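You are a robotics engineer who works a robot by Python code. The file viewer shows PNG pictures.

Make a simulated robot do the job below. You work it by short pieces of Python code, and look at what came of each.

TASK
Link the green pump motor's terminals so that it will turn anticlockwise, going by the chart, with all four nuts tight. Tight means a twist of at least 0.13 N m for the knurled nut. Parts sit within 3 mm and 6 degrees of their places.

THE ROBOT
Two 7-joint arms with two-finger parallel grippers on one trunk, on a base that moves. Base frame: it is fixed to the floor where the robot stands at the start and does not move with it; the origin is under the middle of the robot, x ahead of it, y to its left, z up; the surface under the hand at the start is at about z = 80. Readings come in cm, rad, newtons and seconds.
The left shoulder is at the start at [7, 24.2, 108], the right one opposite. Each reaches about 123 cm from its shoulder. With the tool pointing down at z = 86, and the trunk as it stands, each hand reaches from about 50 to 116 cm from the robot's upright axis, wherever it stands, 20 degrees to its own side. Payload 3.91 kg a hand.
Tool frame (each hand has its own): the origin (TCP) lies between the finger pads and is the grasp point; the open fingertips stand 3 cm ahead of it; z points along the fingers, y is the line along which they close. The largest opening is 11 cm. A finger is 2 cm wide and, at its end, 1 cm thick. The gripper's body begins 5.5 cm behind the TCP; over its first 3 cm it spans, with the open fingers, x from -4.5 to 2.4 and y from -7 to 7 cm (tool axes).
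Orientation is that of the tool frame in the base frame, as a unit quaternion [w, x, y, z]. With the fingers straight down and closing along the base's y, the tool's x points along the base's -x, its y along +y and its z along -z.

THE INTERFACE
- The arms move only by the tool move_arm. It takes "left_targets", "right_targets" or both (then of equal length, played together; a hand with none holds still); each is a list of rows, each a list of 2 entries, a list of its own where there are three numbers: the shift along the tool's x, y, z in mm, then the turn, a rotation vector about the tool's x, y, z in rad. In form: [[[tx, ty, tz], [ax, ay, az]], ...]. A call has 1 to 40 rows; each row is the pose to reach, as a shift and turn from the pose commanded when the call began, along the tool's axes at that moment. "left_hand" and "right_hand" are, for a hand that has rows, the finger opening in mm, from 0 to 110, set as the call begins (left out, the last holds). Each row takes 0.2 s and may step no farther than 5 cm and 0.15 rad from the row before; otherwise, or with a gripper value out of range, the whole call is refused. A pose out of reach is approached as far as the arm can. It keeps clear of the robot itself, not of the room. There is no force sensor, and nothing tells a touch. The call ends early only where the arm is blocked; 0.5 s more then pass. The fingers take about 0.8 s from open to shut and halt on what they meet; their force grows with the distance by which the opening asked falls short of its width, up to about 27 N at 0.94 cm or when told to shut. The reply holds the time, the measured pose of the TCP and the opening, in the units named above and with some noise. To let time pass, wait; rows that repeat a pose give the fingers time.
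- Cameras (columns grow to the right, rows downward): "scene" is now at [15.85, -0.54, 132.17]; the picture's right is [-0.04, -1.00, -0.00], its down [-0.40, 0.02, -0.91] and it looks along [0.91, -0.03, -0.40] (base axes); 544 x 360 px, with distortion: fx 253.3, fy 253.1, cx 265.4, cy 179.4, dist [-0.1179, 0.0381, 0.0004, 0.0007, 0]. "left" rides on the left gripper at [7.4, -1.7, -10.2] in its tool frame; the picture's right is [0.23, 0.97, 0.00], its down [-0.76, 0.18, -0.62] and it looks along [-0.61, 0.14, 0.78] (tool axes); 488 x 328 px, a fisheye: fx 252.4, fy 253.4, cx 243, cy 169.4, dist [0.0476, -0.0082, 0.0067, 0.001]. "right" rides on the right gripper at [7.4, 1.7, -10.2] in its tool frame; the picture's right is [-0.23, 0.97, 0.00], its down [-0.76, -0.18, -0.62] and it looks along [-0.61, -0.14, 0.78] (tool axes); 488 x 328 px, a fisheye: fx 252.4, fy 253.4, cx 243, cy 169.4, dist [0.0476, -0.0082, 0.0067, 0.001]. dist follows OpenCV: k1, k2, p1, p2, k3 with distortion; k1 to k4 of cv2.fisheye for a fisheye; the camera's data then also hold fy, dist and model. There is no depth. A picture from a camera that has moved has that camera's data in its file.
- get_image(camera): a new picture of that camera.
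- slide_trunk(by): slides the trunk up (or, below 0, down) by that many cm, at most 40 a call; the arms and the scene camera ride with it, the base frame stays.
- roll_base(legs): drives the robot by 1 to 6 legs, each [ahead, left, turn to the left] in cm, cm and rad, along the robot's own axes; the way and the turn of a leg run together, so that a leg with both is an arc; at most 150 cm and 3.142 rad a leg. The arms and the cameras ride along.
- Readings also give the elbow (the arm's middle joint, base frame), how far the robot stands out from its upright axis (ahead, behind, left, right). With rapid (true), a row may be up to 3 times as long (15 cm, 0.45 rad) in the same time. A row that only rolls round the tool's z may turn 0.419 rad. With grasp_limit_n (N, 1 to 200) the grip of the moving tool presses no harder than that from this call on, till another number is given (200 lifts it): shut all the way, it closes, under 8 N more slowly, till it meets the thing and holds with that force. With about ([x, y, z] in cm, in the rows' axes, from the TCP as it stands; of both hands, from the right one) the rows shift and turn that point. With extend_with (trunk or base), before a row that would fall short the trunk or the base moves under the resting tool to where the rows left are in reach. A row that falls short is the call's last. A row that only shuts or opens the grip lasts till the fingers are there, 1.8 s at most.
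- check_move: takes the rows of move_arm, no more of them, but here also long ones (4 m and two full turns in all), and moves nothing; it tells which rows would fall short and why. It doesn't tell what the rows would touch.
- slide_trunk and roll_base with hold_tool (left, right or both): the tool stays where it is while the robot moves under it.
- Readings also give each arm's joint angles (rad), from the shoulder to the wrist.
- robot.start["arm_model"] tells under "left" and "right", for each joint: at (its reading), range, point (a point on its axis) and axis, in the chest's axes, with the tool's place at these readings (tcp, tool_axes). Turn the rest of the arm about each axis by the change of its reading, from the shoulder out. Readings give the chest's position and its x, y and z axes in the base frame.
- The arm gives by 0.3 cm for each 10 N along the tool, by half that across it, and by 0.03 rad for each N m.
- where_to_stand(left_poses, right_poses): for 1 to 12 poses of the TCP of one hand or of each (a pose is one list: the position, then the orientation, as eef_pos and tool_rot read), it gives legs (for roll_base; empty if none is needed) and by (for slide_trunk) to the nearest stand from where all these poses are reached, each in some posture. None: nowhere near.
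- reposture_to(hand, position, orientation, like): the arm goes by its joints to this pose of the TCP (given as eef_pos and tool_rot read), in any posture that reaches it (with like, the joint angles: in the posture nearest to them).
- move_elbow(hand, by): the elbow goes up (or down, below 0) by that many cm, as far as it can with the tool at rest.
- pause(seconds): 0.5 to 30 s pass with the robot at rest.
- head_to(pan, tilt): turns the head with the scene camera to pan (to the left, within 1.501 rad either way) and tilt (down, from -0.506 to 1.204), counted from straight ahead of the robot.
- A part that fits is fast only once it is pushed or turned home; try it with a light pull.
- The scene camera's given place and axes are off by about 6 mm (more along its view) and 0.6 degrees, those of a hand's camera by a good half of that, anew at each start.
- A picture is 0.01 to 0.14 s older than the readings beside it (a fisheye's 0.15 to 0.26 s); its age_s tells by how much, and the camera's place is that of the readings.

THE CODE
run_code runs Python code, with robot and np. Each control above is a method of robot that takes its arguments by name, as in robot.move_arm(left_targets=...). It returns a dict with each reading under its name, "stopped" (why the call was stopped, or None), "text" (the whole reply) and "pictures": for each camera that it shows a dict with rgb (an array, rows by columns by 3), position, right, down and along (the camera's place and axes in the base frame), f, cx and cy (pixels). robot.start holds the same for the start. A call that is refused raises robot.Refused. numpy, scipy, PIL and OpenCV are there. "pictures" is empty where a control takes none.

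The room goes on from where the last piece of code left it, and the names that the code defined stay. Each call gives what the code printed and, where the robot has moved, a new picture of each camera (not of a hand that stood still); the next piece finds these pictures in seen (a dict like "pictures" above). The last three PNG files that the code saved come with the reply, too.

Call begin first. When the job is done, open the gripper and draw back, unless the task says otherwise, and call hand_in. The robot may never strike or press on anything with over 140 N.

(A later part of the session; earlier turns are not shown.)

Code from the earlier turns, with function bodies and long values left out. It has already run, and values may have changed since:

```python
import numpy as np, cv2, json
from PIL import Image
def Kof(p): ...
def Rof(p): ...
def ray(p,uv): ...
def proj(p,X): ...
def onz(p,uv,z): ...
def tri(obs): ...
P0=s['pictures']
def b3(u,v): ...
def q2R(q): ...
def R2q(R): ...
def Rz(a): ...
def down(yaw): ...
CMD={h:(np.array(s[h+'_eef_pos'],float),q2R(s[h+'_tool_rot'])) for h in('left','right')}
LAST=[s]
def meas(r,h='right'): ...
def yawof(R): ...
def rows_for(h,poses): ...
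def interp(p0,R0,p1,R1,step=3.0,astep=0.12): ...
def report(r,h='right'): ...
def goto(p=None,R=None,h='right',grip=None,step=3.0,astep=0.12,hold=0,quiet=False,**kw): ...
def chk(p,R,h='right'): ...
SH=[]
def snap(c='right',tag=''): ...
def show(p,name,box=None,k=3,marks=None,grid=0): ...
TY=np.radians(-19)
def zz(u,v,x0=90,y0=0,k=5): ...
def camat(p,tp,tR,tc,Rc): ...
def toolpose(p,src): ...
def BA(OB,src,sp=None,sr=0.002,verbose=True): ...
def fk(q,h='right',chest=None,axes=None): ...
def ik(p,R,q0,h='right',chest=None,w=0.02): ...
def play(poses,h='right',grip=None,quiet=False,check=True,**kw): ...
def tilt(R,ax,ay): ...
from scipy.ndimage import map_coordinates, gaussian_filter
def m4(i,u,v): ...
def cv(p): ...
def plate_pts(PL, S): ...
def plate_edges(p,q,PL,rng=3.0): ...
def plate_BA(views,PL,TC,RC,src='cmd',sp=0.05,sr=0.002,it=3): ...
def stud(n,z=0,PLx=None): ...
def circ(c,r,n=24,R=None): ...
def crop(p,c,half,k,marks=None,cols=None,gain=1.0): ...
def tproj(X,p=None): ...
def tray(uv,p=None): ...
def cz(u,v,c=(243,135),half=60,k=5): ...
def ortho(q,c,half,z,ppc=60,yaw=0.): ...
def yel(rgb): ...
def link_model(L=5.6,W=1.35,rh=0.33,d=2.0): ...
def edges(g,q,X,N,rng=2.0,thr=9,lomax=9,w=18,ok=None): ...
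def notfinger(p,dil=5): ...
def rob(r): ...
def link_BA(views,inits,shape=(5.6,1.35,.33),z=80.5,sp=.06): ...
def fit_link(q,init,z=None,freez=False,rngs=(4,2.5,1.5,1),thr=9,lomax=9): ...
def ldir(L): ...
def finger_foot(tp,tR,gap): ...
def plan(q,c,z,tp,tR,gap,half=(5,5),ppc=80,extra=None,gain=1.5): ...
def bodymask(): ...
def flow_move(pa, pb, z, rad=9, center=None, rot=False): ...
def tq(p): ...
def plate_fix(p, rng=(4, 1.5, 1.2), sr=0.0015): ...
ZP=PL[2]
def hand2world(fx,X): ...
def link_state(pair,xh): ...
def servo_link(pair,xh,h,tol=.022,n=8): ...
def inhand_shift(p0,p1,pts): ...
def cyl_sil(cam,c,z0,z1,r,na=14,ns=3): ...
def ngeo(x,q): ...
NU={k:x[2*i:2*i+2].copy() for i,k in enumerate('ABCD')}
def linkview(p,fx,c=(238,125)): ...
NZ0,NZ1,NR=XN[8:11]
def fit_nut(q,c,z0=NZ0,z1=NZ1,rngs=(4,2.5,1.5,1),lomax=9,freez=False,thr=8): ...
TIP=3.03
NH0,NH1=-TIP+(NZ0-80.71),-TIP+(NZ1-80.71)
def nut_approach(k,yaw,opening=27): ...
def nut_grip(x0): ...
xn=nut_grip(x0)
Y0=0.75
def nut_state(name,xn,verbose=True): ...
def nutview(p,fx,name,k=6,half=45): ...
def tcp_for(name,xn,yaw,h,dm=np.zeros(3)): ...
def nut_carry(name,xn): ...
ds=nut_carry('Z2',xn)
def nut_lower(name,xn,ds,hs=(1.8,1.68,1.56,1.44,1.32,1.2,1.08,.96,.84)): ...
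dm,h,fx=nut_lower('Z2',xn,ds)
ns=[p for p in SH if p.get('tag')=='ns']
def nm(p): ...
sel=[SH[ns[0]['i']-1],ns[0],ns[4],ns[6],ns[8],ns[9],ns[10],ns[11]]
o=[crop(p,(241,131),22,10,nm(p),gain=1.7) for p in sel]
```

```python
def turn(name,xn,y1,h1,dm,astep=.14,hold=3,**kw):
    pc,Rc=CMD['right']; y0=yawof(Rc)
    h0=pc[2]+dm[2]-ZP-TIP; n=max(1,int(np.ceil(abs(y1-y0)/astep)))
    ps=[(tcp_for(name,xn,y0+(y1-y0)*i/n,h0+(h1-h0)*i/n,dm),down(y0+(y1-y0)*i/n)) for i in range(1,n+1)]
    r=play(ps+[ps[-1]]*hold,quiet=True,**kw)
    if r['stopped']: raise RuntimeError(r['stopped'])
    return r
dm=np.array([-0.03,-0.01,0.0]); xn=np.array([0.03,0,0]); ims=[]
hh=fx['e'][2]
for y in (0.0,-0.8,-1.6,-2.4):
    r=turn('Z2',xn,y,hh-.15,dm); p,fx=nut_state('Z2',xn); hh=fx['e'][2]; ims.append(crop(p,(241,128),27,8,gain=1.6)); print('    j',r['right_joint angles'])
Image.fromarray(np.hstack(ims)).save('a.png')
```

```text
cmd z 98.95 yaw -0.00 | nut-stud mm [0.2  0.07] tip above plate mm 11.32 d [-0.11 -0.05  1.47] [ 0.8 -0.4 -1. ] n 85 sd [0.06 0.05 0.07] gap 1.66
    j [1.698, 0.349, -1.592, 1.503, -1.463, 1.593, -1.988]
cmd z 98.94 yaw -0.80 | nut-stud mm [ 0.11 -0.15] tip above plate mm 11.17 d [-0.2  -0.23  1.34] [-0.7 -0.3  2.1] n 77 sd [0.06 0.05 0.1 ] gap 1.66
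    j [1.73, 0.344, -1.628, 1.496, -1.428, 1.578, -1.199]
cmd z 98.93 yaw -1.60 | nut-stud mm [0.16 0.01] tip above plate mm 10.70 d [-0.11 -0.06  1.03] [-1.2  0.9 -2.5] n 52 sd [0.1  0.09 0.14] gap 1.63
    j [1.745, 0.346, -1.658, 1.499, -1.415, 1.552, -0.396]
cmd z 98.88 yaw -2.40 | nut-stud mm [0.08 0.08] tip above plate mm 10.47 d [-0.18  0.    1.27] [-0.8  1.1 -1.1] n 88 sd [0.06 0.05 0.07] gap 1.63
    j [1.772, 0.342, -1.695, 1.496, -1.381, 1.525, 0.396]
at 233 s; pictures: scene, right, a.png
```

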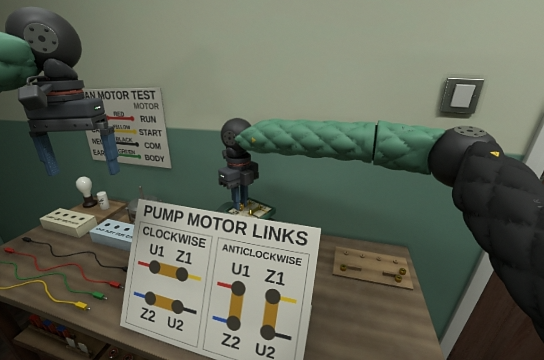

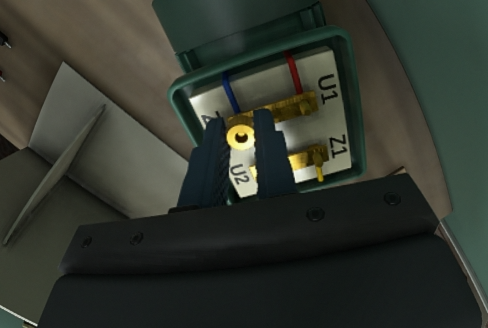

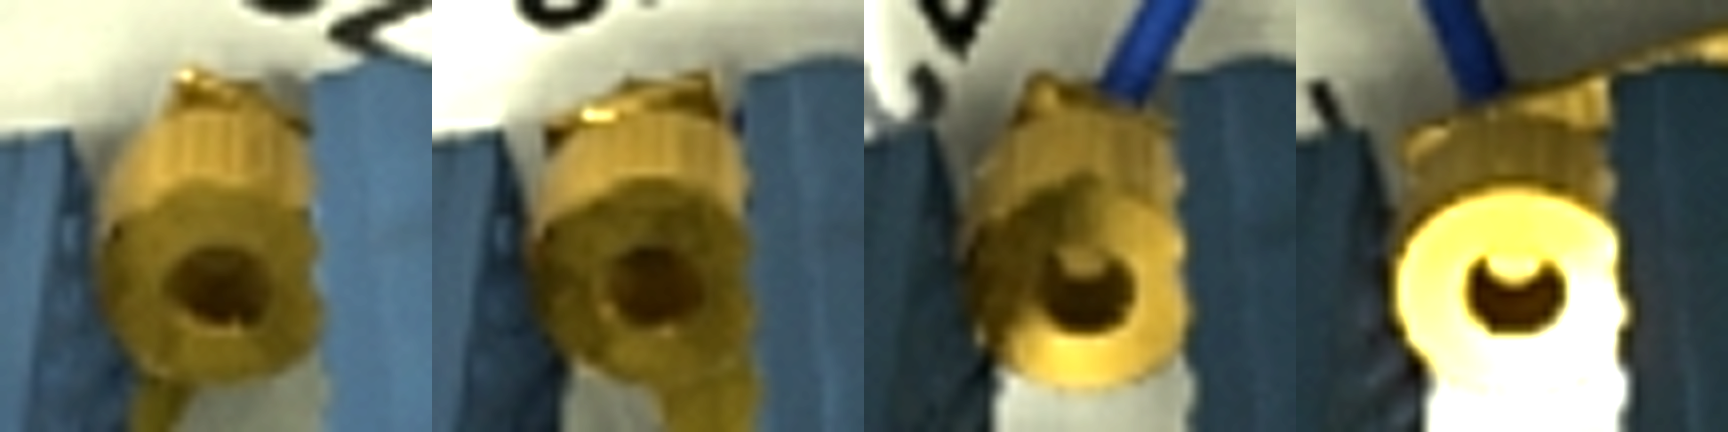

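```python
Y1=-2.4; Z0=np.zeros(3)
def nut_height(p,fx,name,h0):
    # fit the bore's rim (top of the nut) on the stud's axis by dark-disc contrast
    q=fx['q']; g=cv2.GaussianBlur(p['rgb'].astype(float).mean(2),(0,0),.5)
    a=np.linspace(0,2*np.pi,24,endpoint=False); best=[]
    hs=np.arange(1.55,2.7,.01)
    for h in hs:
        c=stud(name,h); vi=map_coordinates(g,proj(q,circ(c,.28,24))[:,::-1].T,order=1); vo=map_coordinates(g,proj(q,circ(c,.43,24))[:,::-1].T,order=1)
        best.append(np.mean((vo-vi)/(vo+vi)))
    j=int(np.argmax(best)); return hs[j],best[j]
def view2(p,fx,name,ht,k=8):
    return crop(p,(241,128),27,k,[proj(fx['q'],circ(stud(name,ht),.35,12)),proj(fx['q'],circ(stud(name,ht),NR,24))],gain=1.4)
def stroke(name,h,dh,dm,force,y1=None,verbose=True):
    y1=Y1 if y1 is None else y1
    goto(grip=24,hold=3,quiet=True)
    p,fx=nut_state(name,Z0,False); t0=nut_height(p,fx,name,0); ims=[view2(p,fx,name,t0[0])]; yo=fx['d'][5]
    turn(name,Z0,Y0,h,dm,hold=2)
    p,fx=nut_state(name,Z0,False); t1=nut_height(p,fx,name,0); ims.append(view2(p,fx,name,t1[0])); e0=fx['e'].copy()
    if np.linalg.norm(e0[:2])>.07:
        dm=dm+np.r_[e0[:2]*.6,0]; goto(tcp_for(name,Z0,Y0,h,dm),hold=2,quiet=True)
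    r=goto(grip=0,hold=6,quiet=True,grasp_limit_n=force); g0=r['right_finger_gap']
    p,fa=nut_state(name,Z0,False); ims.append(crop(p,(241,128),27,8,gain=1.4))
    r=turn(name,Z0,y1,h-dh,dm); p,fb=nut_state(name,Z0,False); ims.append(crop(p,(241,128),27,8,gain=1.4))
    print(f"top before: {t0[0]*10:.1f}({t0[1]:.2f}) {t1[0]*10:.1f}({t1[1]:.2f}) yaw open {yo*1e3:.1f} | off",np.round(e0[:2]*10,1),f"| gap {g0} {r['right_finger_gap']} tip {fa['e'][2]*10:.2f}->{fb['e'][2]*10:.2f} xy",np.round(fa['e'][:2]*10,1),np.round(fb['e'][:2]*10,1),f"yawerr {fa['d'][5]*1e3:.1f}->{fb['d'][5]*1e3:.1f} j7 {r['right_joint angles'][6]} t {r['time']}")
    return dm,np.hstack(ims)
dm=np.array([-0.03,-0.01,0.03]); goto(tcp_for('Z2',xn,Y1,1.03,dm),hold=2,quiet=True)
rows=[]
for i in range(2):
    dm,im=stroke('Z2',1.03,.08,dm,14); rows.append(im)
Image.fromarray(np.vstack(rows)).save('a.png')
```

```text
Traceback (most recent call last):
  File "code46", line 30, in <module>
    dm,im=stroke('Z2',1.03,.08,dm,14); rows.append(im)
          ~~~~~~^^^^^^^^^^^^^^^^^^^^^
  File "code46", line 18, in stroke
    turn(name,Z0,Y0,h,dm,hold=2)
    ~~~~^^^^^^^^^^^^^^^^^^^^^^^^
  File "code45", line 6, in turn
    r=play(ps+[ps[-1]]*hold,quiet=True,**kw)
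  File "code10", line 7, in play
    if 'every row is in reach' not in t: raise RuntimeError(t)
                                         ^^^^^^^^^^^^^^^^^^^^^
RuntimeError: right hand would fall short: row 23, 24, 25 (row 23: joint 3, 7 at its end (1 is at the shoulder); short by 0.1 cm and 0.105 rad; another posture of the arm reaches the last pose; with extend_with the robot looks for a place from which the rows are in reach)
at 235 s; pictures: scene, right
```

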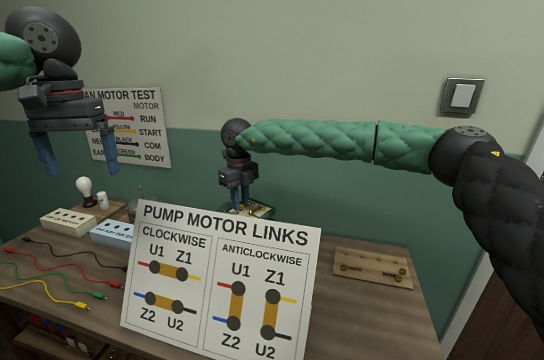

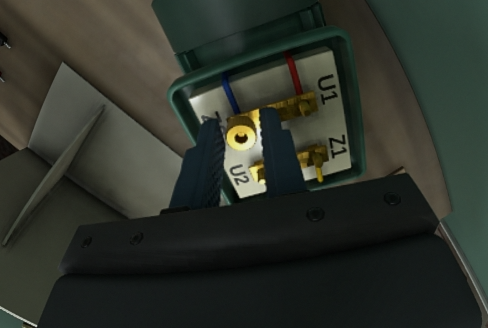

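```python
Y0=0.68
rows=[]
for i in range(2):
    dm,im=stroke('Z2',1.03,.08,dm,14); rows.append(im)
Image.fromarray(np.vstack(rows)).save('a.png')
```

```text
top before: 22.1(0.54) 21.2(0.31) yaw open -0.3 | off [ 0.4 -0.2] | gap 1.66 1.65 tip 10.13->9.38 xy [0.4 0.2] [0.2 0. ] yawerr -0.1->-4.1 j7 0.403 t 248.2
top before: 21.4(0.49) 20.8(0.27) yaw open -3.7 | off [ 0.4 -0.2] | gap 1.69 1.68 tip 9.61->9.11 xy [0.3 0.1] [0.3 0.1] yawerr -0.3->-1.0 j7 0.405 t 262.1
at 262 s; pictures: scene, right, a.png
```

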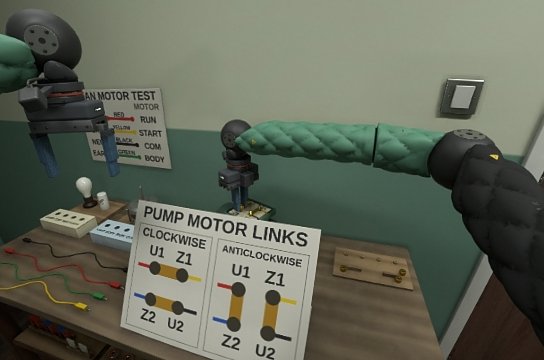

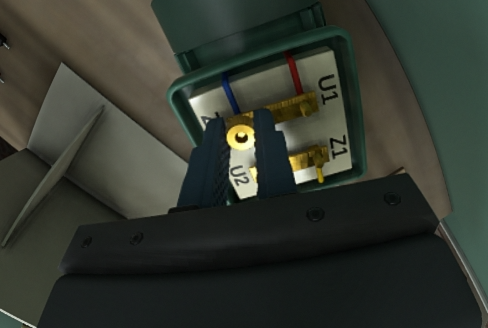

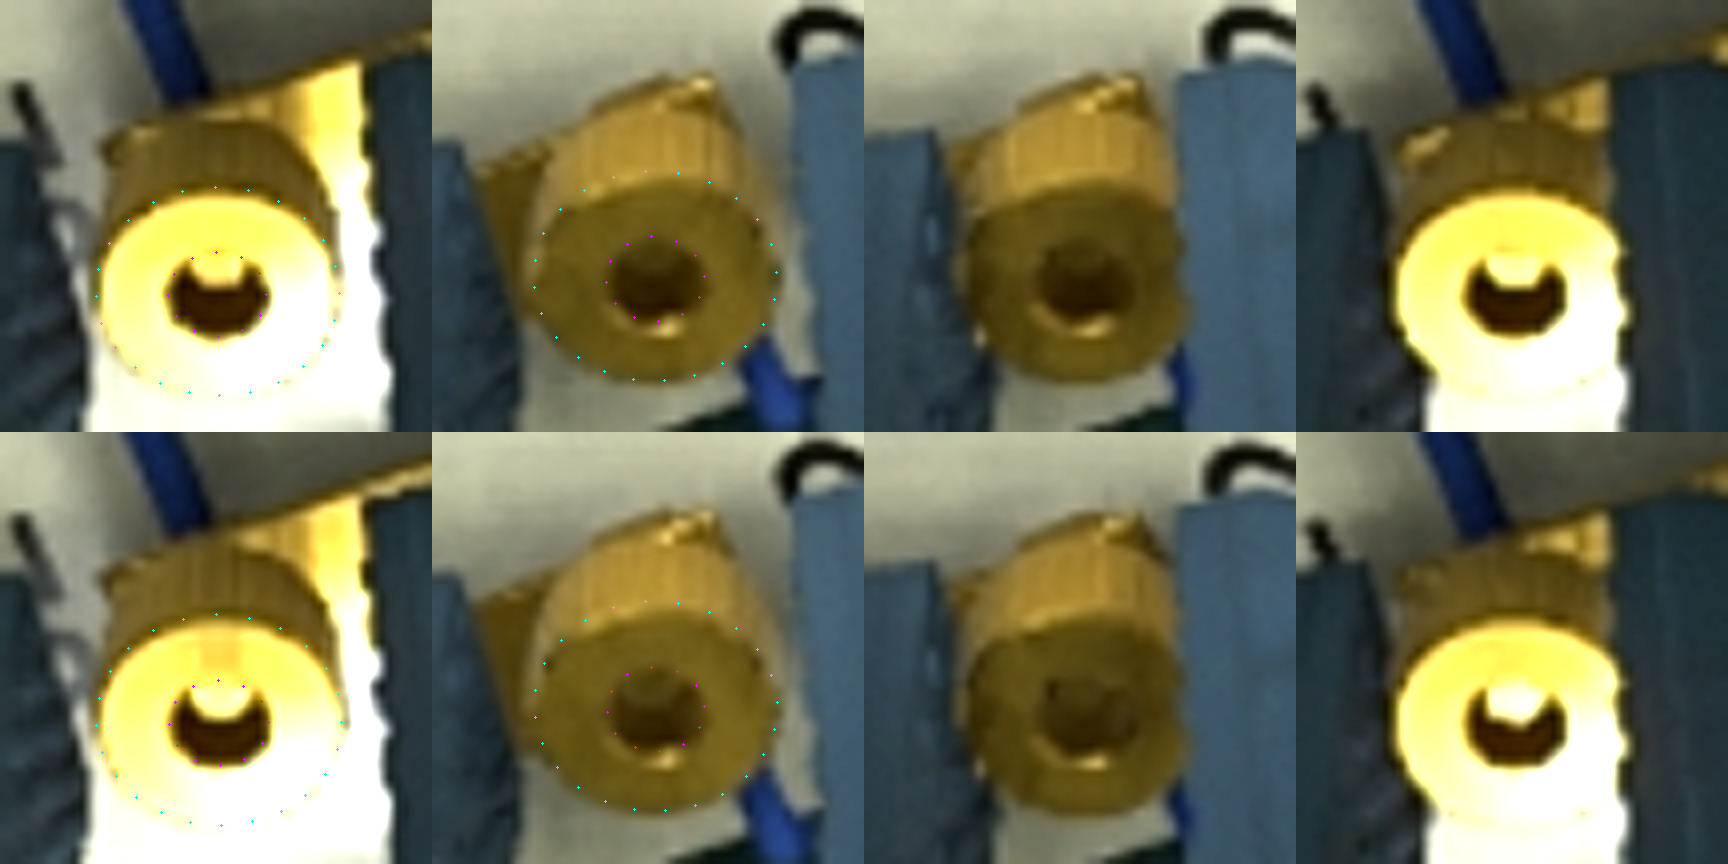

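```python
rows=[]
for i in range(5):
    dm,im=stroke('Z2',1.0,.05,dm,14); rows.append(im)
Image.fromarray(np.vstack(rows[-3:])).save('a.png')
```

```text
top before: 21.3(0.48) 20.3(0.30) yaw open -1.5 | off [-0.2  0.4] | gap 1.67 1.66 tip 9.95->9.28 xy [0.2 0.1] [ 0.1 -0. ] yawerr 0.8->-1.2 j7 0.403 t 276.1
top before: 20.3(0.46) 19.9(0.28) yaw open 0.4 | off [0.6 0.2] | gap 1.67 1.66 tip 9.86->9.22 xy [0.7 0.4] [ 0.1 -0. ] yawerr -0.8->-2.1 j7 0.405 t 289.5
top before: 19.9(0.47) 19.4(0.26) yaw open -1.4 | off [-0.2  1. ] | gap 1.67 1.67 tip 9.13->8.80 xy [ 0.1 -0. ] [ 0.2 -0. ] yawerr -2.3->-2.9 j7 0.408 t 303.6
top before: 19.0(0.47) 18.8(0.25) yaw open -0.9 | off [ 0.5 -0.4] | gap 1.63 1.62 tip 8.82->8.64 xy [0.4 0.2] [-0.  -0.1] yawerr 2.4->-2.6 j7 0.407 t 316.8
top before: 18.8(0.50) 18.7(0.28) yaw open -2.4 | off [ 0.1 -0.1] | gap 1.64 1.63 tip 9.44->9.20 xy [-0.3 -0.3] [0.2 0.1] yawerr 1.2->2.1 j7 0.401 t 330.2
at 330 s; pictures: scene, a.png
```

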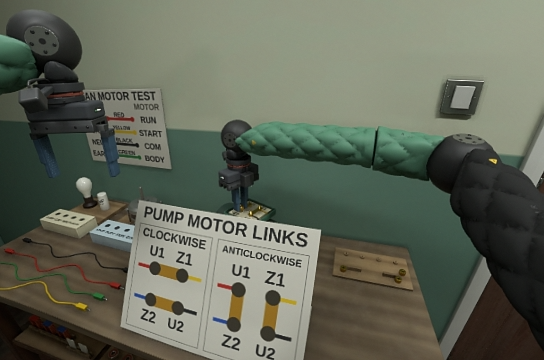

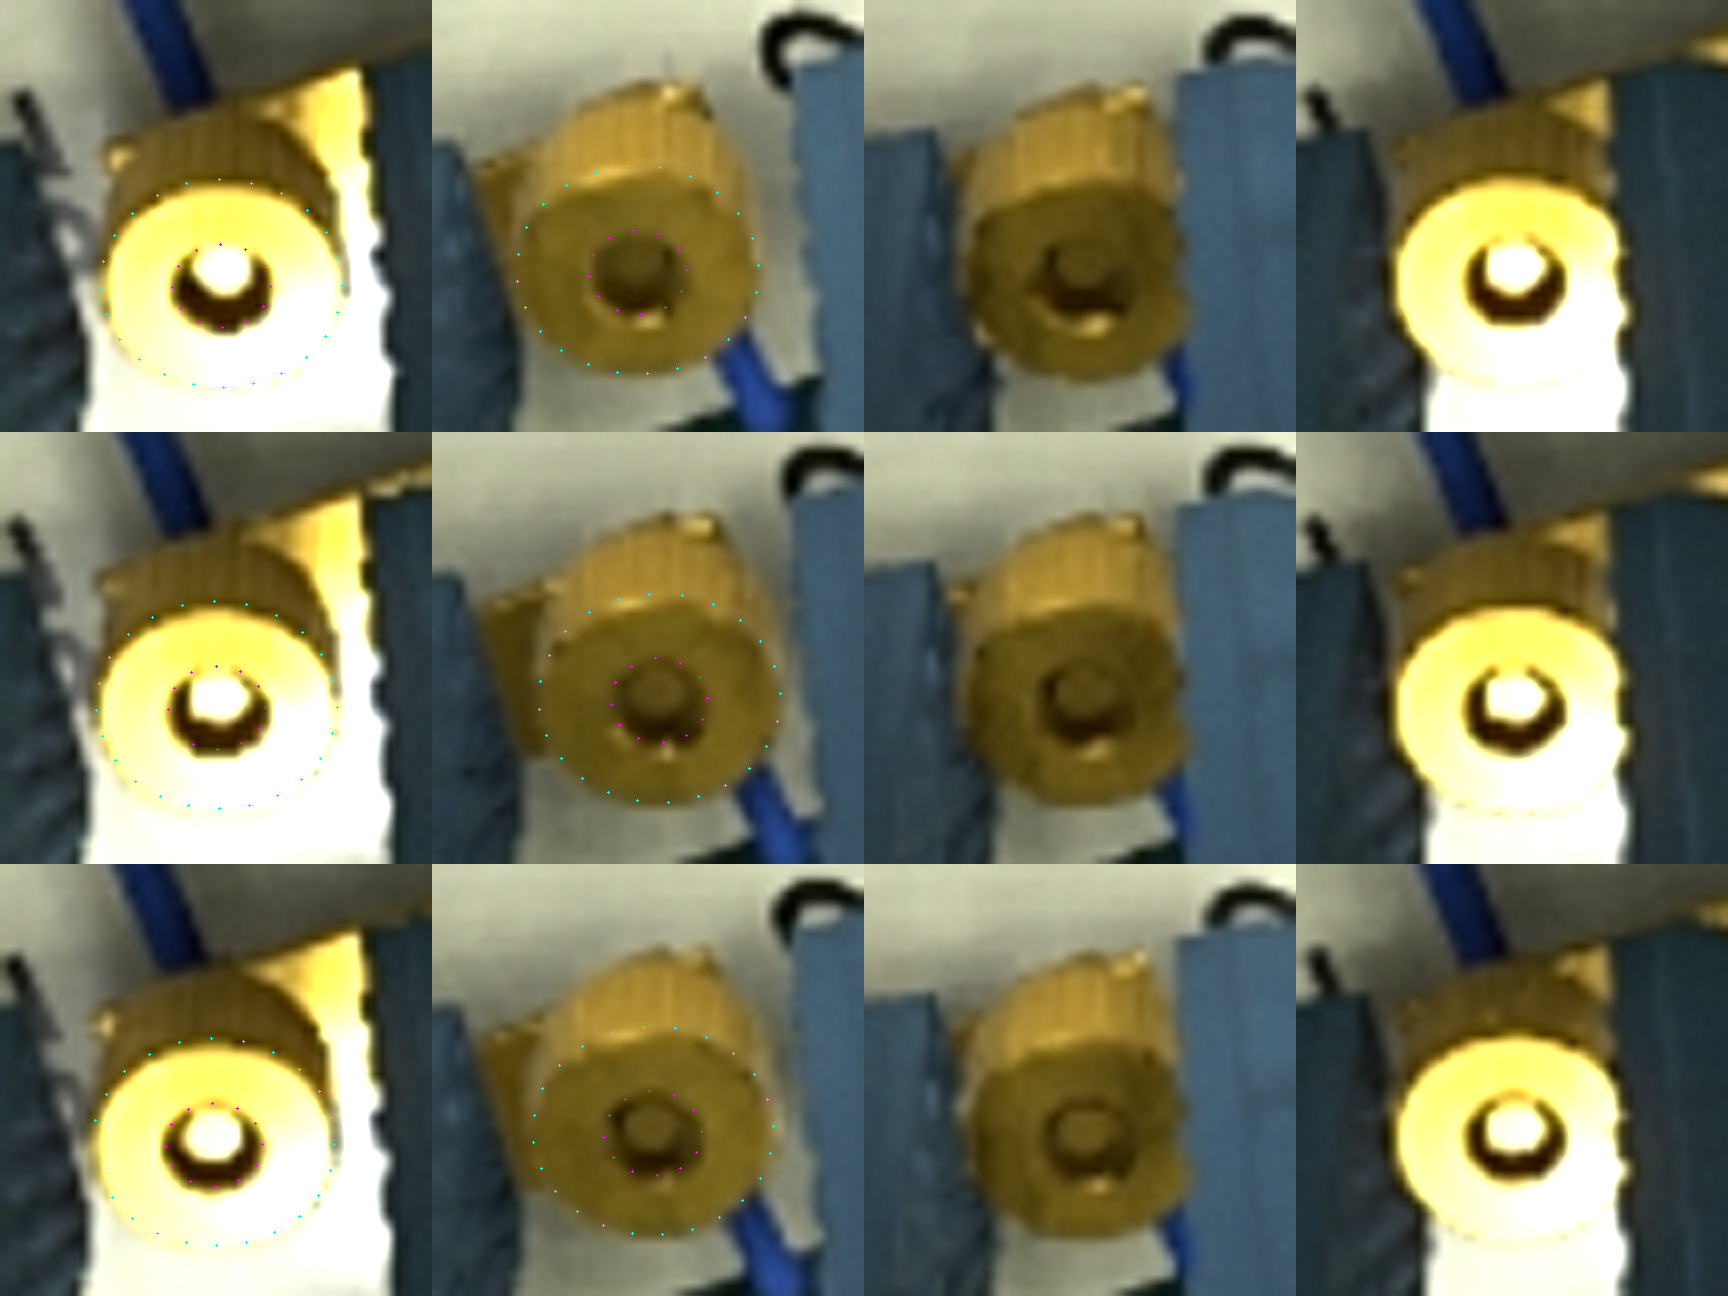

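```python
def unwrap(p,fx,name,top,a0=None,span=1.1,na=220):
    q=fx['q']; c=stud(name,0); v=q['position'][:2]-c[:2]; ph=np.arctan2(v[1],v[0]) if a0 is None else a0
    A=ph+np.linspace(-span,span,na); Zs=np.linspace(top-.2,top-1.0,16)
    X=np.stack([c[0]+NR*np.cos(A)[None]+0*Zs[:,None],c[1]+NR*np.sin(A)[None]+0*Zs[:,None],c[2]+Zs[:,None]+0*A[None]],-1)
    uv=proj(q,X.reshape(-1,3)); g=p['rgb'][...,:2].astype(float).mean(2)
    im=map_coordinates(g,uv[:,::-1].T,order=3).reshape(len(Zs),na)
    from scipy.ndimage import gaussian_filter1d
    pr=im.mean(0); return (pr/gaussian_filter1d(pr,10)-1),ph
def yawread(n=3):
    o=[plate_fix(snap())['d'][5] for _ in range(n)]; return np.mean(o)*1e3,np.std(o)*1e3
print('held',yawread(),LAST[0]['right_joint angles'])
r=goto(grip=24,hold=4,quiet=True); print('open',yawread(),r['right_joint angles'])
turn('Z2',Z0,Y0,1.0,dm,hold=2)
def small_steps(name,dm,force,ys,h=1.0,top=1.83):
    if force: r=goto(grip=0,hold=6,quiet=True,grasp_limit_n=force)
    prs=[]; a0=None; L=[]
    for y in ys:
        r=turn(name,Z0,y,h,dm,hold=2); p,fx=nut_state(name,Z0,False)
        if a0 is None:
            v=fx['q']['position'][:2]-stud(name)[:2]; a0=np.arctan2(v[1],v[0])+(ys[-1]-ys[0])/2
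        prs.append(unwrap(p,fx,name,top,a0)[0]); L.append((y,fx['d'][5]*1e3,r['right_joint angles'][6],fx['e'][2]*10,r['right_finger_gap']))
    return np.array(prs),np.array(L)
ys=Y0-np.arange(0,13)*0.04
prs,L=small_steps('Z2',dm,14,ys); print(L.T)
def primg(prs): return cv2.resize(np.clip(128+prs*1500,0,255).astype(np.uint8),None,fx=4,fy=24,interpolation=cv2.INTER_NEAREST)
Image.fromarray(primg(prs)).save('a.png')
```

```text
held (np.float64(2.0962922633409926), np.float64(0.02517043264852738)) [1.74, 0.346, -1.658, 1.501, -1.415, 1.546, 0.401]
open (np.float64(2.4603545378942147), np.float64(0.02532887430784256)) [1.74, 0.346, -1.658, 1.499, -1.415, 1.548, 0.401]
[[ 0.68   0.64   0.6    0.56   0.52   0.48   0.44   0.4    0.36   0.32   0.28   0.24   0.2  ]
 [ 0.928  1.426  5.267  1.617  0.74   3.386  0.462  5.902  0.939 -0.126  2.475  3.941  5.81 ]
 [-2.67  -2.627 -2.594 -2.546 -2.505 -2.47  -2.428 -2.386 -2.349 -2.304 -2.271 -2.231 -2.189]
 [ 9.343  9.486  9.442  9.798  9.572  9.556  9.476  9.403  9.321  9.466  9.402  9.399  9.373]
 [ 1.63   1.64   1.69   1.69   1.69   1.69   1.69   1.69   1.68   1.68   1.68   1.68   1.68 ]]
at 348 s; pictures: scene, right, a.png
```

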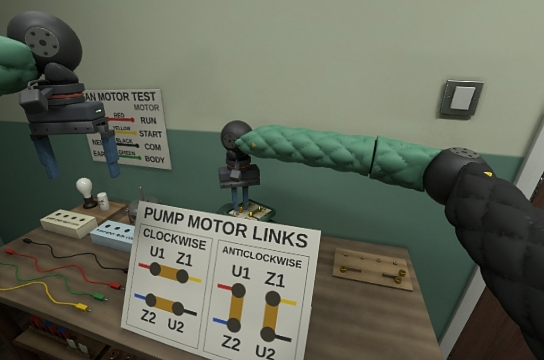

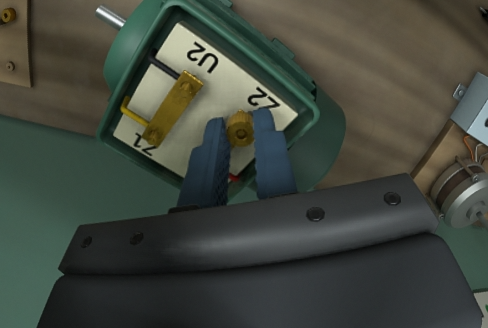

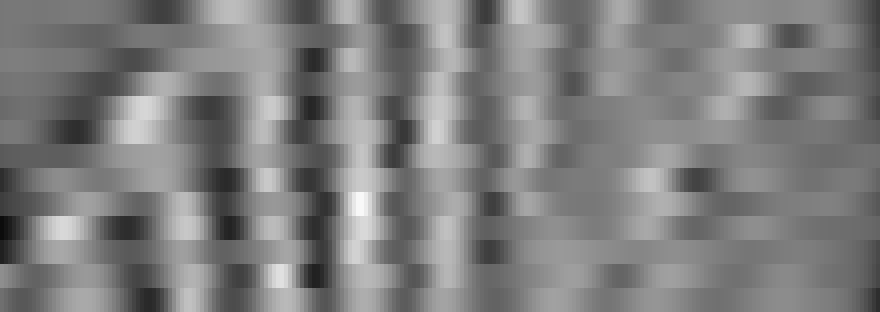

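```python
goto(grip=24,hold=4,quiet=True); turn('Z2',Z0,Y0,.95,dm,hold=2)
ys=Y0-np.arange(0,25)*0.04
pf,Lf=small_steps('Z2',dm,0,ys[:13],h=.95); print('free lag',Lf[1:,1].mean(),Lf[1:,1].std()); print(Lf.T[1])
turn('Z2',Z0,Y0,.95,dm,hold=2)
prs,L=small_steps('Z2',dm,200,ys,h=.95); print(L.T[[1,3,4]]); print('lag',L[8:,1].mean(),L[8:,1].std())
Image.fromarray(np.vstack([primg(pf),np.zeros((10,880),np.uint8),primg(prs)])).save('a.png')
```

```text
free lag 0.629575047682105 2.999014999043607
[-1.009  3.379  0.459 -2.202  3.303 -0.19   4.781 -5.625  3.945  1.244 -3.16   1.896 -0.274]
[[-0.283  6.707  7.11   6.857  5.135  2.493  4.122  4.979  2.209  8.127  4.206  4.126  9.137  6.018  9.71   6.258  4.917  9.206  7.661  4.433  8.463  4.493
   1.022  6.831  6.734]
 [ 8.268  8.6    8.633  8.545  8.595  8.587  8.6    8.691  8.644  8.692  8.724  8.648  8.723  8.68   8.688  8.828  8.734  8.793  8.839  8.896  8.912  8.866
   8.852  8.909  8.884]
 [ 1.63   1.63   1.63   1.63   1.63   1.63   1.63   1.63   1.63   1.63   1.63   1.63   1.63   1.63   1.63   1.63   1.64   1.64   1.64   1.64   1.64   1.64
   1.64   1.63   1.63 ]]
lag 6.091150349078795 2.42754624053724
at 382 s; pictures: scene, right, a.png
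```

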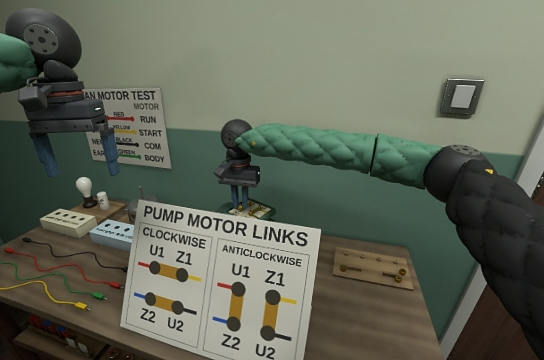

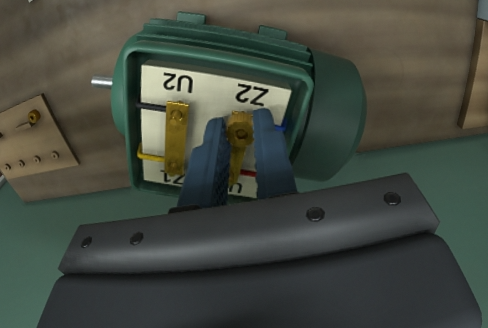

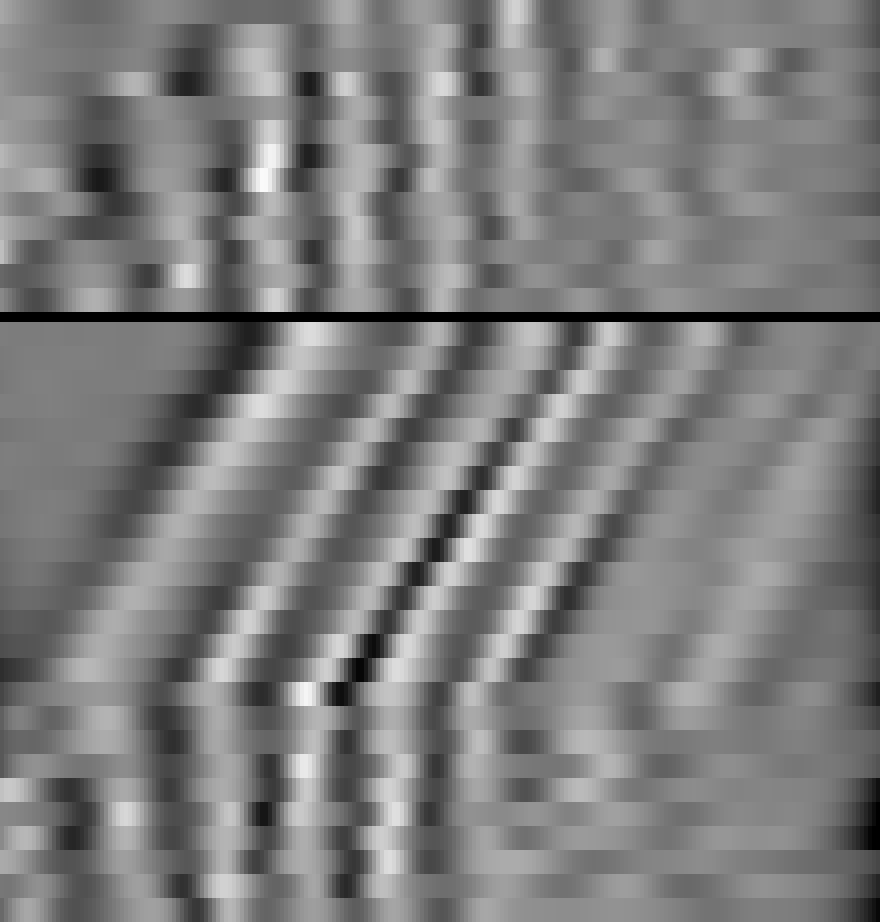

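```python
print('held',yawread(),LAST[0]['right_joint angles'])
r=goto(grip=24,hold=4,quiet=True); print('open',yawread(),r['right_joint angles'])
turn('Z2',Z0,Y0,.95,dm,hold=2)
def knurl(name,top=1.8):
    p,fx=nut_state(name,Z0,False); pr,ph=unwrap(p,fx,name,top,span=.5,na=100)
    A=ph+np.linspace(-.5,.5,100); c=(pr*np.hanning(100)*np.exp(-1j*30*A)).sum()/50
    return -np.angle(c)/30,abs(c),nut_height(p,fx,name,0)[0]
print('knurl',knurl('Z2'))
goto(grip=0,hold=6,quiet=True,grasp_limit_n=200)
lag=[]
for y in np.linspace(Y0,Y1,9)[1:]:
    r=turn('Z2',Z0,y,.95,dm,hold=2); p,fx=nut_state('Z2',Z0,False); lag.append(fx['d'][5]*1e3); print(round(y,2),round(lag[-1],1),r['right_finger_gap'],np.round(fx['e']*10,2))
r=goto(grip=24,hold=4,quiet=True); print('open',yawread())
turn('Z2',Z0,Y0,.95,dm,hold=2); print('knurl',knurl('Z2'))
lag0=[]
for y in np.linspace(Y0,Y1,9)[1:]:
    r=turn('Z2',Z0,y,.95,dm,hold=2); p,fx=nut_state('Z2',Z0,False); lag0.append(fx['d'][5]*1e3)
print(np.round(lag0,1),np.mean(lag),np.mean(lag0))
```

```text
held (np.float64(6.742523702579653), np.float64(0.03349034879347355)) [1.691, 0.347, -1.587, 1.497, -1.463, 1.6, -1.717]
open (np.float64(0.43524615238206377), np.float64(0.014013355032357202)) [1.693, 0.347, -1.588, 1.501, -1.466, 1.6, -1.709]
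knurl (np.float64(-0.01594495995021885), np.float64(0.01321021910982381), np.float64(1.8100000000000003))
0.3 3.1 1.68 [-0.02  0.01  9.05]
-0.09 10.1 1.67 [0.39 0.02 9.36]
-0.48 9.4 1.62 [-0.03  0.04  9.29]
-0.86 0.9 1.63 [ 0.15 -0.19  8.83]
-1.25 6.3 1.64 [0.05 0.01 9.17]
-1.63 6.9 1.64 [ 0.18 -0.    9.22]
-2.02 0.3 1.64 [0.07 0.31 8.86]
-2.4 6.0 1.65 [0.63 0.44 9.11]
open (np.float64(1.3844995247266303), np.float64(0.022701802065512575))
knurl (np.float64(-0.05716922471124002), np.float64(0.013746495982066726), np.float64(1.8500000000000003))
[ 3.3 -0.8  4.9 -3.9  2.6  1.3 -4.6  4.3] 5.383719554147579 0.9034744450544625
at 412 s; pictures: scene, right
```

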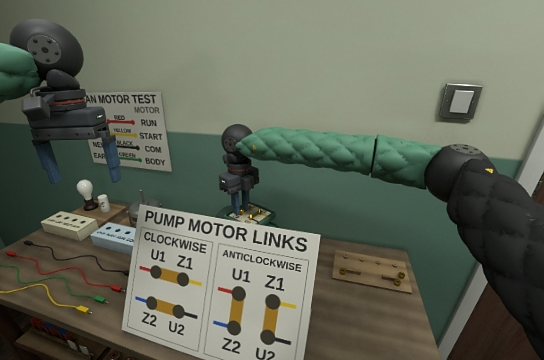

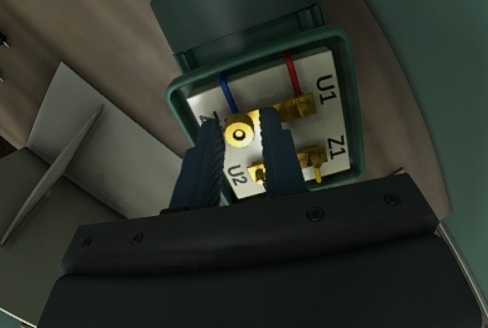

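```python
def to_board(k,yaw):
    pc=CMD['right'][0]; goto([*pc[:2],101.5],step=.8,quiet=True); goto([*pc[:2],111],down(-1.0),quiet=True)
    goto([*NU[k],111] if NU[k][1]<-28 else [NU[k][0],-28,111],down(yaw),quiet=True)
    goto([*NU[k],90],down(yaw),grip=27,hold=3,quiet=True); p=snap(tag='ov')
    x,uv,E,mad=fit_nut(cv(p),NU[k]); print(k,x,x[:2]-NU[k],len(E),mad)
    Image.fromarray(plan(cv(p),x[:2],81.1,[*x[:2],84],down(yaw),2.7,half=(4,4))).save('b.png')
    if len(E)>20: NU[k]=x[:2]
to_board('A',TY-1.1)
```

```text
A [ 72.437 -24.493  -0.   ] [ 0.016 -0.222] 38 0.11615017912299315
at 421 s; pictures: scene, right, b.png
```

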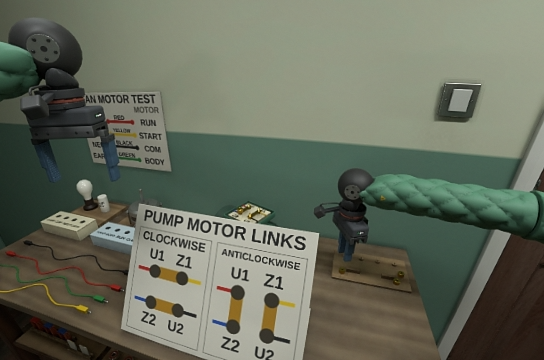

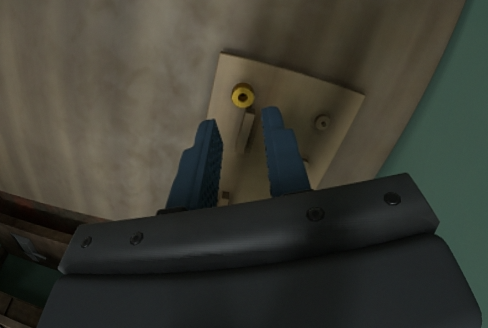

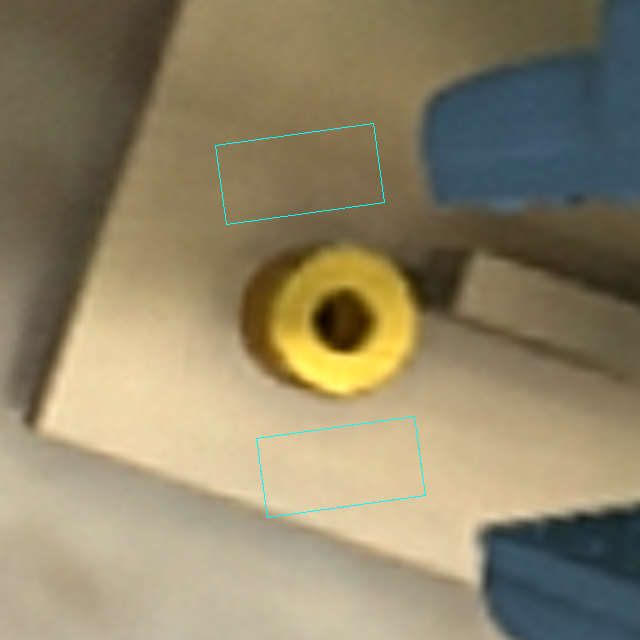

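```python
cst=onz(P0['right'],b3(1108,22),80); print('stand corner',cst)
camxy=np.r_[NU['A'],84]+down(TY-1.1)@np.array([10.3,2.5,-11]); print('camera tip',camxy,np.linalg.norm((camxy-cst)[:2]))
assert np.linalg.norm((camxy-cst)[:2])>4
x0=nut_approach('A',TY-1.1)
assert np.abs(x0[:2]).max()<.2
xn=nut_grip(x0)
```

```text
stand corner [ 60.768 -13.056  80.   ]
camera tip [ 73.484 -13.946  95.   ] 12.74741813752479
z 88.0 nut [ 72.377 -24.427] in tool mm [ 0.733 -0.506] 41 0.15
z 86.2 nut [ 72.321 -24.391] in tool mm [ 0.438 -0.503] 39 0.12
z 85.2 nut [ 72.435 -24.368] in tool mm [0.287 0.902] 39 0.11
z 84.3 in tool mm [-0.448  0.917] 39
84.0 step [ 0.356 -0.008 -2.853] 82 tcp [72.45, -24.49, 84.13]
83.8 step [ 0.858 -0.363 -2.936] 52 tcp [72.5, -24.52, 83.75]
83.65 step [-0.642 -0.199 -0.437] 79 tcp [72.48, -24.57, 83.71]
83.55 step [0.073 0.026 0.037] 64 tcp [72.48, -24.57, 83.71]
touch
nut in hand frame [ 0.025  0.019 -0.   ] 40 0.1270753932316315
t=431.0 pos [ 72.5  -24.52  83.73] err(mm) [ 0.6 -1.2  1.8] rot err [-0.004  0.001 -0.002] yaw -1.434 gap 1.65 j [1.503, 0.918, -1.639, 1.936, -1.663, 1.47, -0.684] elb [42.75, -64.79, 108.63] 
t=433.1 pos [ 72.45 -24.41  87.1 ] err(mm) [ 0.1 -0.1  1. ] rot err [-0.004  0.001 -0.   ] yaw -1.432 gap 1.65 j [1.531, 0.923, -1.613, 1.946, -1.628, 1.51, -0.684] elb [42.55, -65.06, 109.91] 
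closed [ 0.04  -0.021  0.   ] lifted [ 0.045 -0.009  0.   ] 24 0.09006363092282103
at 433 s; pictures: scene, right, a.png, b.png
```

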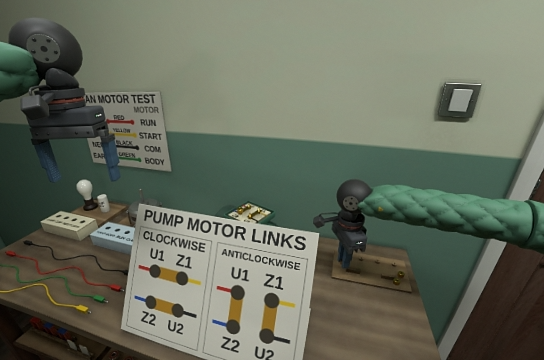

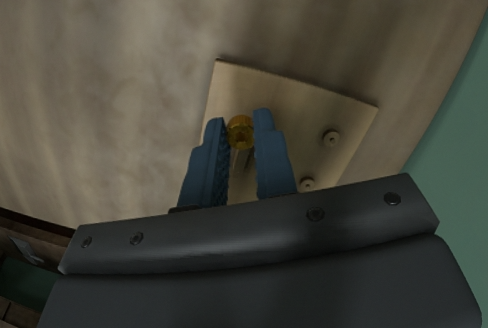

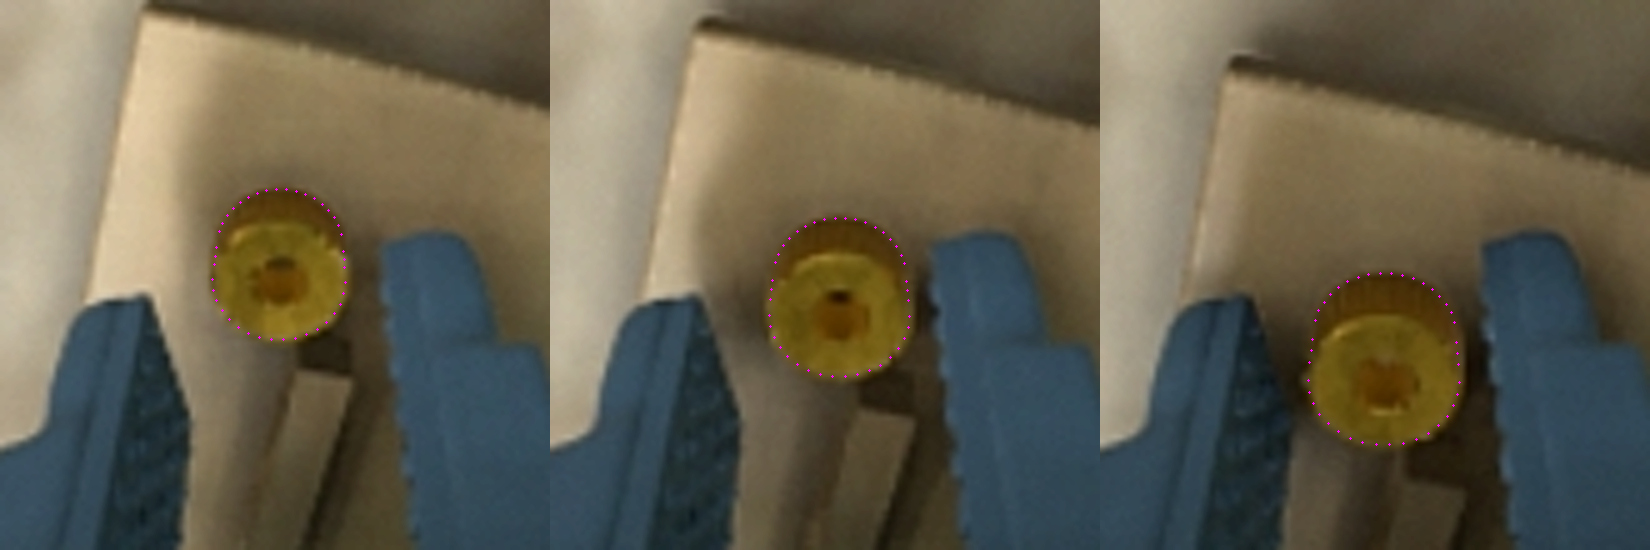

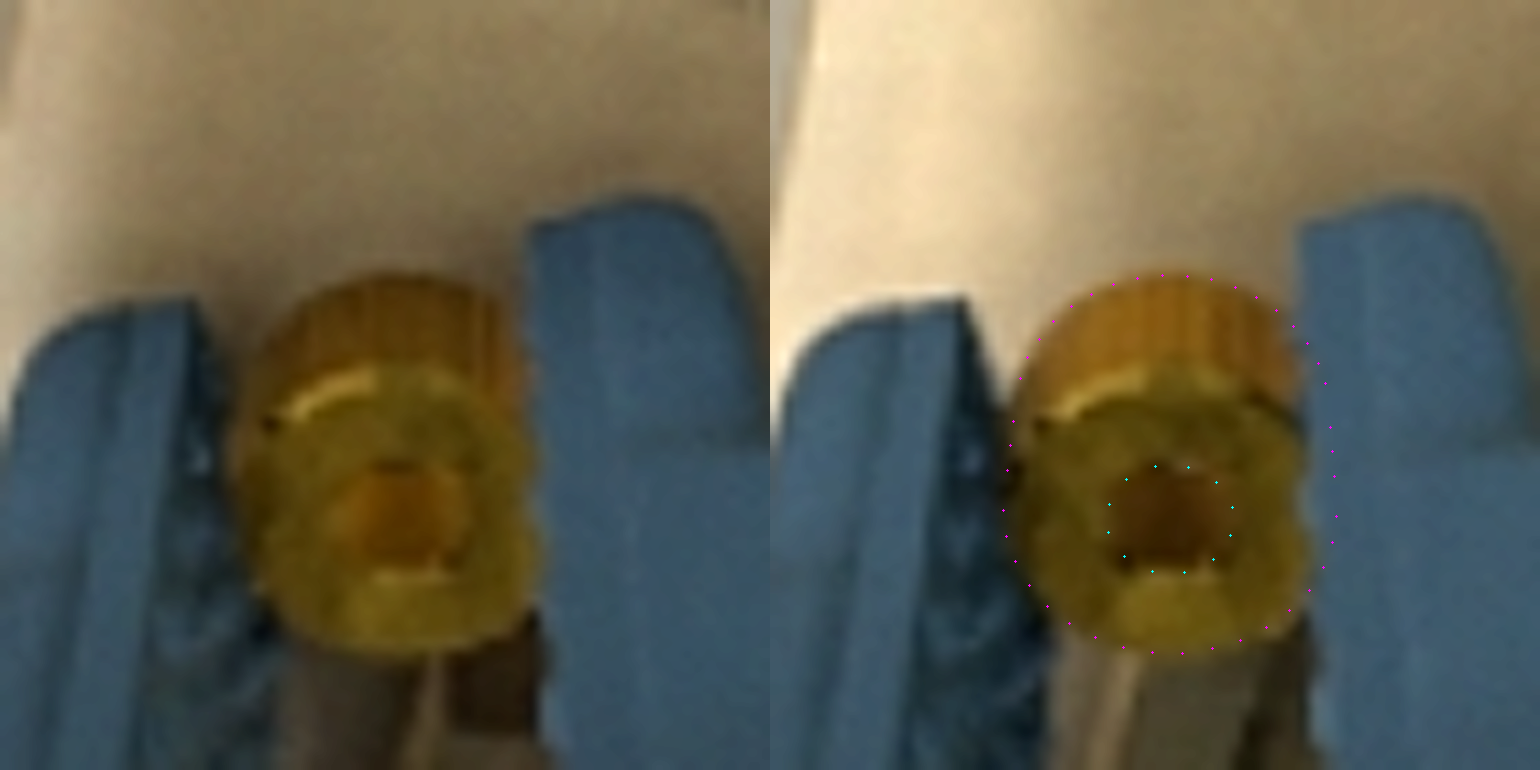

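```python
xn=np.array([0.035,0,0]); ds=nut_carry('U1',xn)
```

```text
t=442.0 pos [ 86.42   2.42 101.13] err(mm) [-0.2 -2.3 -0.3] rot err [-0.003 -0.003 -0.003] yaw 0.677 gap 1.65 j [1.628, 0.361, -1.477, 1.442, -1.543, 1.684, -2.735] elb [58.68, -39.93, 115.28] 
cmd z 101.16 yaw 0.68 | nut-stud mm [-0.71 -0.81] tip above plate mm 31.94 d [-0.7  -0.8  -0.06] [-0.2  0.5 -2.7] n 73 sd [0.1  0.09 0.06] gap 1.65
in hand [ 0.059 -0.007  0.   ] 11
cmd z 100.47 yaw 0.68 | nut-stud mm [0.11 0.68] tip above plate mm 24.80 d [-0.58 -0.13 -0.25] [ 0.2  0.4 -2.7] n 69 sd [0.09 0.08 0.06] gap 1.65
cmd z 100.13 yaw 0.68 | nut-stud mm [ 0.33 -0.28] tip above plate mm 22.00 d [-0.3  -0.74  0.34] [-0.2  0.2 -3.1] n 69 sd [0.08 0.07 0.06] gap 1.65
cmd z 99.90 yaw 0.68 | nut-stud mm [ 0.06 -0.02] tip above plate mm 20.16 d [-0.37 -0.45  0.7 ] [-0.1  0.4 -2.8] n 69 sd [0.08 0.07 0.06] gap 1.65
at 445 s; pictures: scene, right, a.png
```

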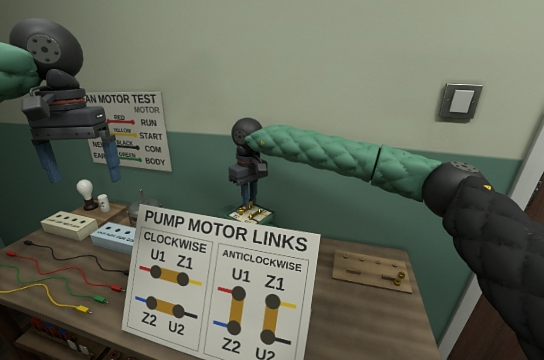

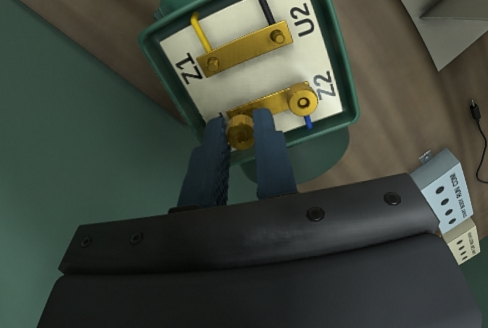

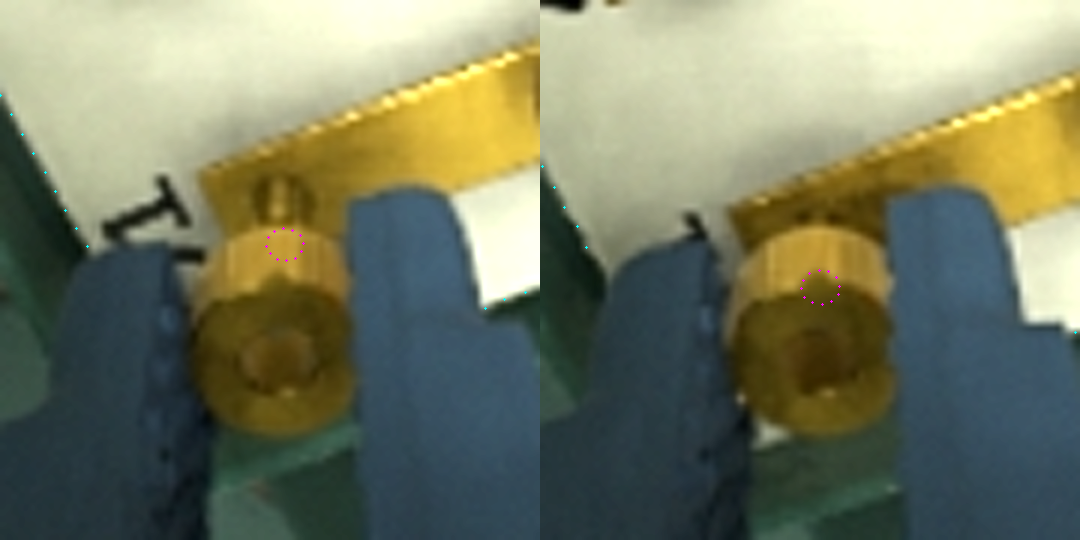

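```python
def nut_start(name,xn,ds):
    dm,h,fx=nut_lower(name,xn,ds); hh=fx['e'][2]
    if not(1.0<hh<1.3): raise RuntimeError('unexpected rest height')
    dm=np.r_[dm[:2],0.0]; ims=[]
    for y in (-0.1,-0.85,-1.6,Y1):
        r=turn(name,xn,y,hh-.15,dm); p,fx=nut_state(name,xn); hh=fx['e'][2]; ims.append(crop(p,(241,128),27,8,gain=1.6))
    Image.fromarray(np.hstack(ims)).save('b.png')
    dm[2]=.03; goto(tcp_for(name,xn,Y1,hh,dm),hold=2,quiet=True); return dm
dm=nut_start('U1',xn,ds)
```

```text
cmd z 99.73 yaw 0.68 | nut-stud mm [0.26 0.1 ] tip above plate mm 18.13 d [-0.15 -0.34  0.39] [-0.1  0.1 -2.8] n 70 sd [0.08 0.07 0.05] gap 1.65
cmd z 99.61 yaw 0.68 | nut-stud mm [0.36 0.13] tip above plate mm 16.44 d [-0.05 -0.3  -0.1 ] [-0.2  0.3 -2.9] n 68 sd [0.08 0.07 0.06] gap 1.65
cmd z 99.49 yaw 0.68 | nut-stud mm [0.62 0.16] tip above plate mm 15.09 d [ 0.21 -0.28 -0.24] [ 0.   0.2 -2.7] n 68 sd [0.08 0.07 0.06] gap 1.65
cmd z 99.37 yaw 0.68 | nut-stud mm [0.7  0.21] tip above plate mm 14.41 d [ 0.29 -0.22  0.27] [-0.   0.2 -2.8] n 69 sd [0.07 0.06 0.05] gap 1.65
cmd z 99.25 yaw 0.68 | nut-stud mm [-0.11  0.3 ] tip above plate mm 12.71 d [-0.54 -0.13 -0.22] [-0.  -0.4 -2.6] n 73 sd [0.06 0.06 0.05] gap 1.65
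cmd z 99.13 yaw 0.68 | nut-stud mm [-0.03  0.34] tip above plate mm 12.12 d [-0.46 -0.09  0.38] [-0.2 -0.4 -2.8] n 74 sd [0.06 0.06 0.05] gap 1.65
cmd z 99.01 yaw 0.68 | nut-stud mm [0.15 0.06] tip above plate mm 11.50 d [-0.27 -0.37  0.96] [-0.5 -0.2 -2.6] n 73 sd [0.06 0.06 0.05] gap 1.65
cmd z 98.89 yaw 0.68 | nut-stud mm [0.15 0.07] tip above plate mm 11.49 d [-0.28 -0.36  2.15] [-0.5 -0.5 -2.1] n 69 sd [0.07 0.06 0.05] gap 1.65
resting
cmd z 98.96 yaw -0.10 | nut-stud mm [ 0.11 -0.02] tip above plate mm 11.41 d [-0.29 -0.47  1.42] [ 0.5  0.7 -0.2] n 67 sd [0.06 0.06 0.05] gap 1.65
cmd z 98.95 yaw -0.85 | nut-stud mm [-0.01 -0.09] tip above plate mm 11.17 d [-0.42 -0.55  1.27] [0.7 0.1 1.8] n 79 sd [0.05 0.06 0.09] gap 1.65
cmd z 98.93 yaw -1.60 | nut-stud mm [0.11 0.11] tip above plate mm 10.97 d [-0.23 -0.27  1.29] [-2.1  2.3  2.8] n 86 sd [0.06 0.06 0.08] gap 1.65
cmd z 98.91 yaw -2.40 | nut-stud mm [0.15 0.08] tip above plate mm 10.60 d [-0.26 -0.24  1.14] [-4.   0.   0.6] n 75 sd [0.05 0.07 0.1 ] gap 1.65
at 460 s; pictures: scene, right, a.png, b.png
```

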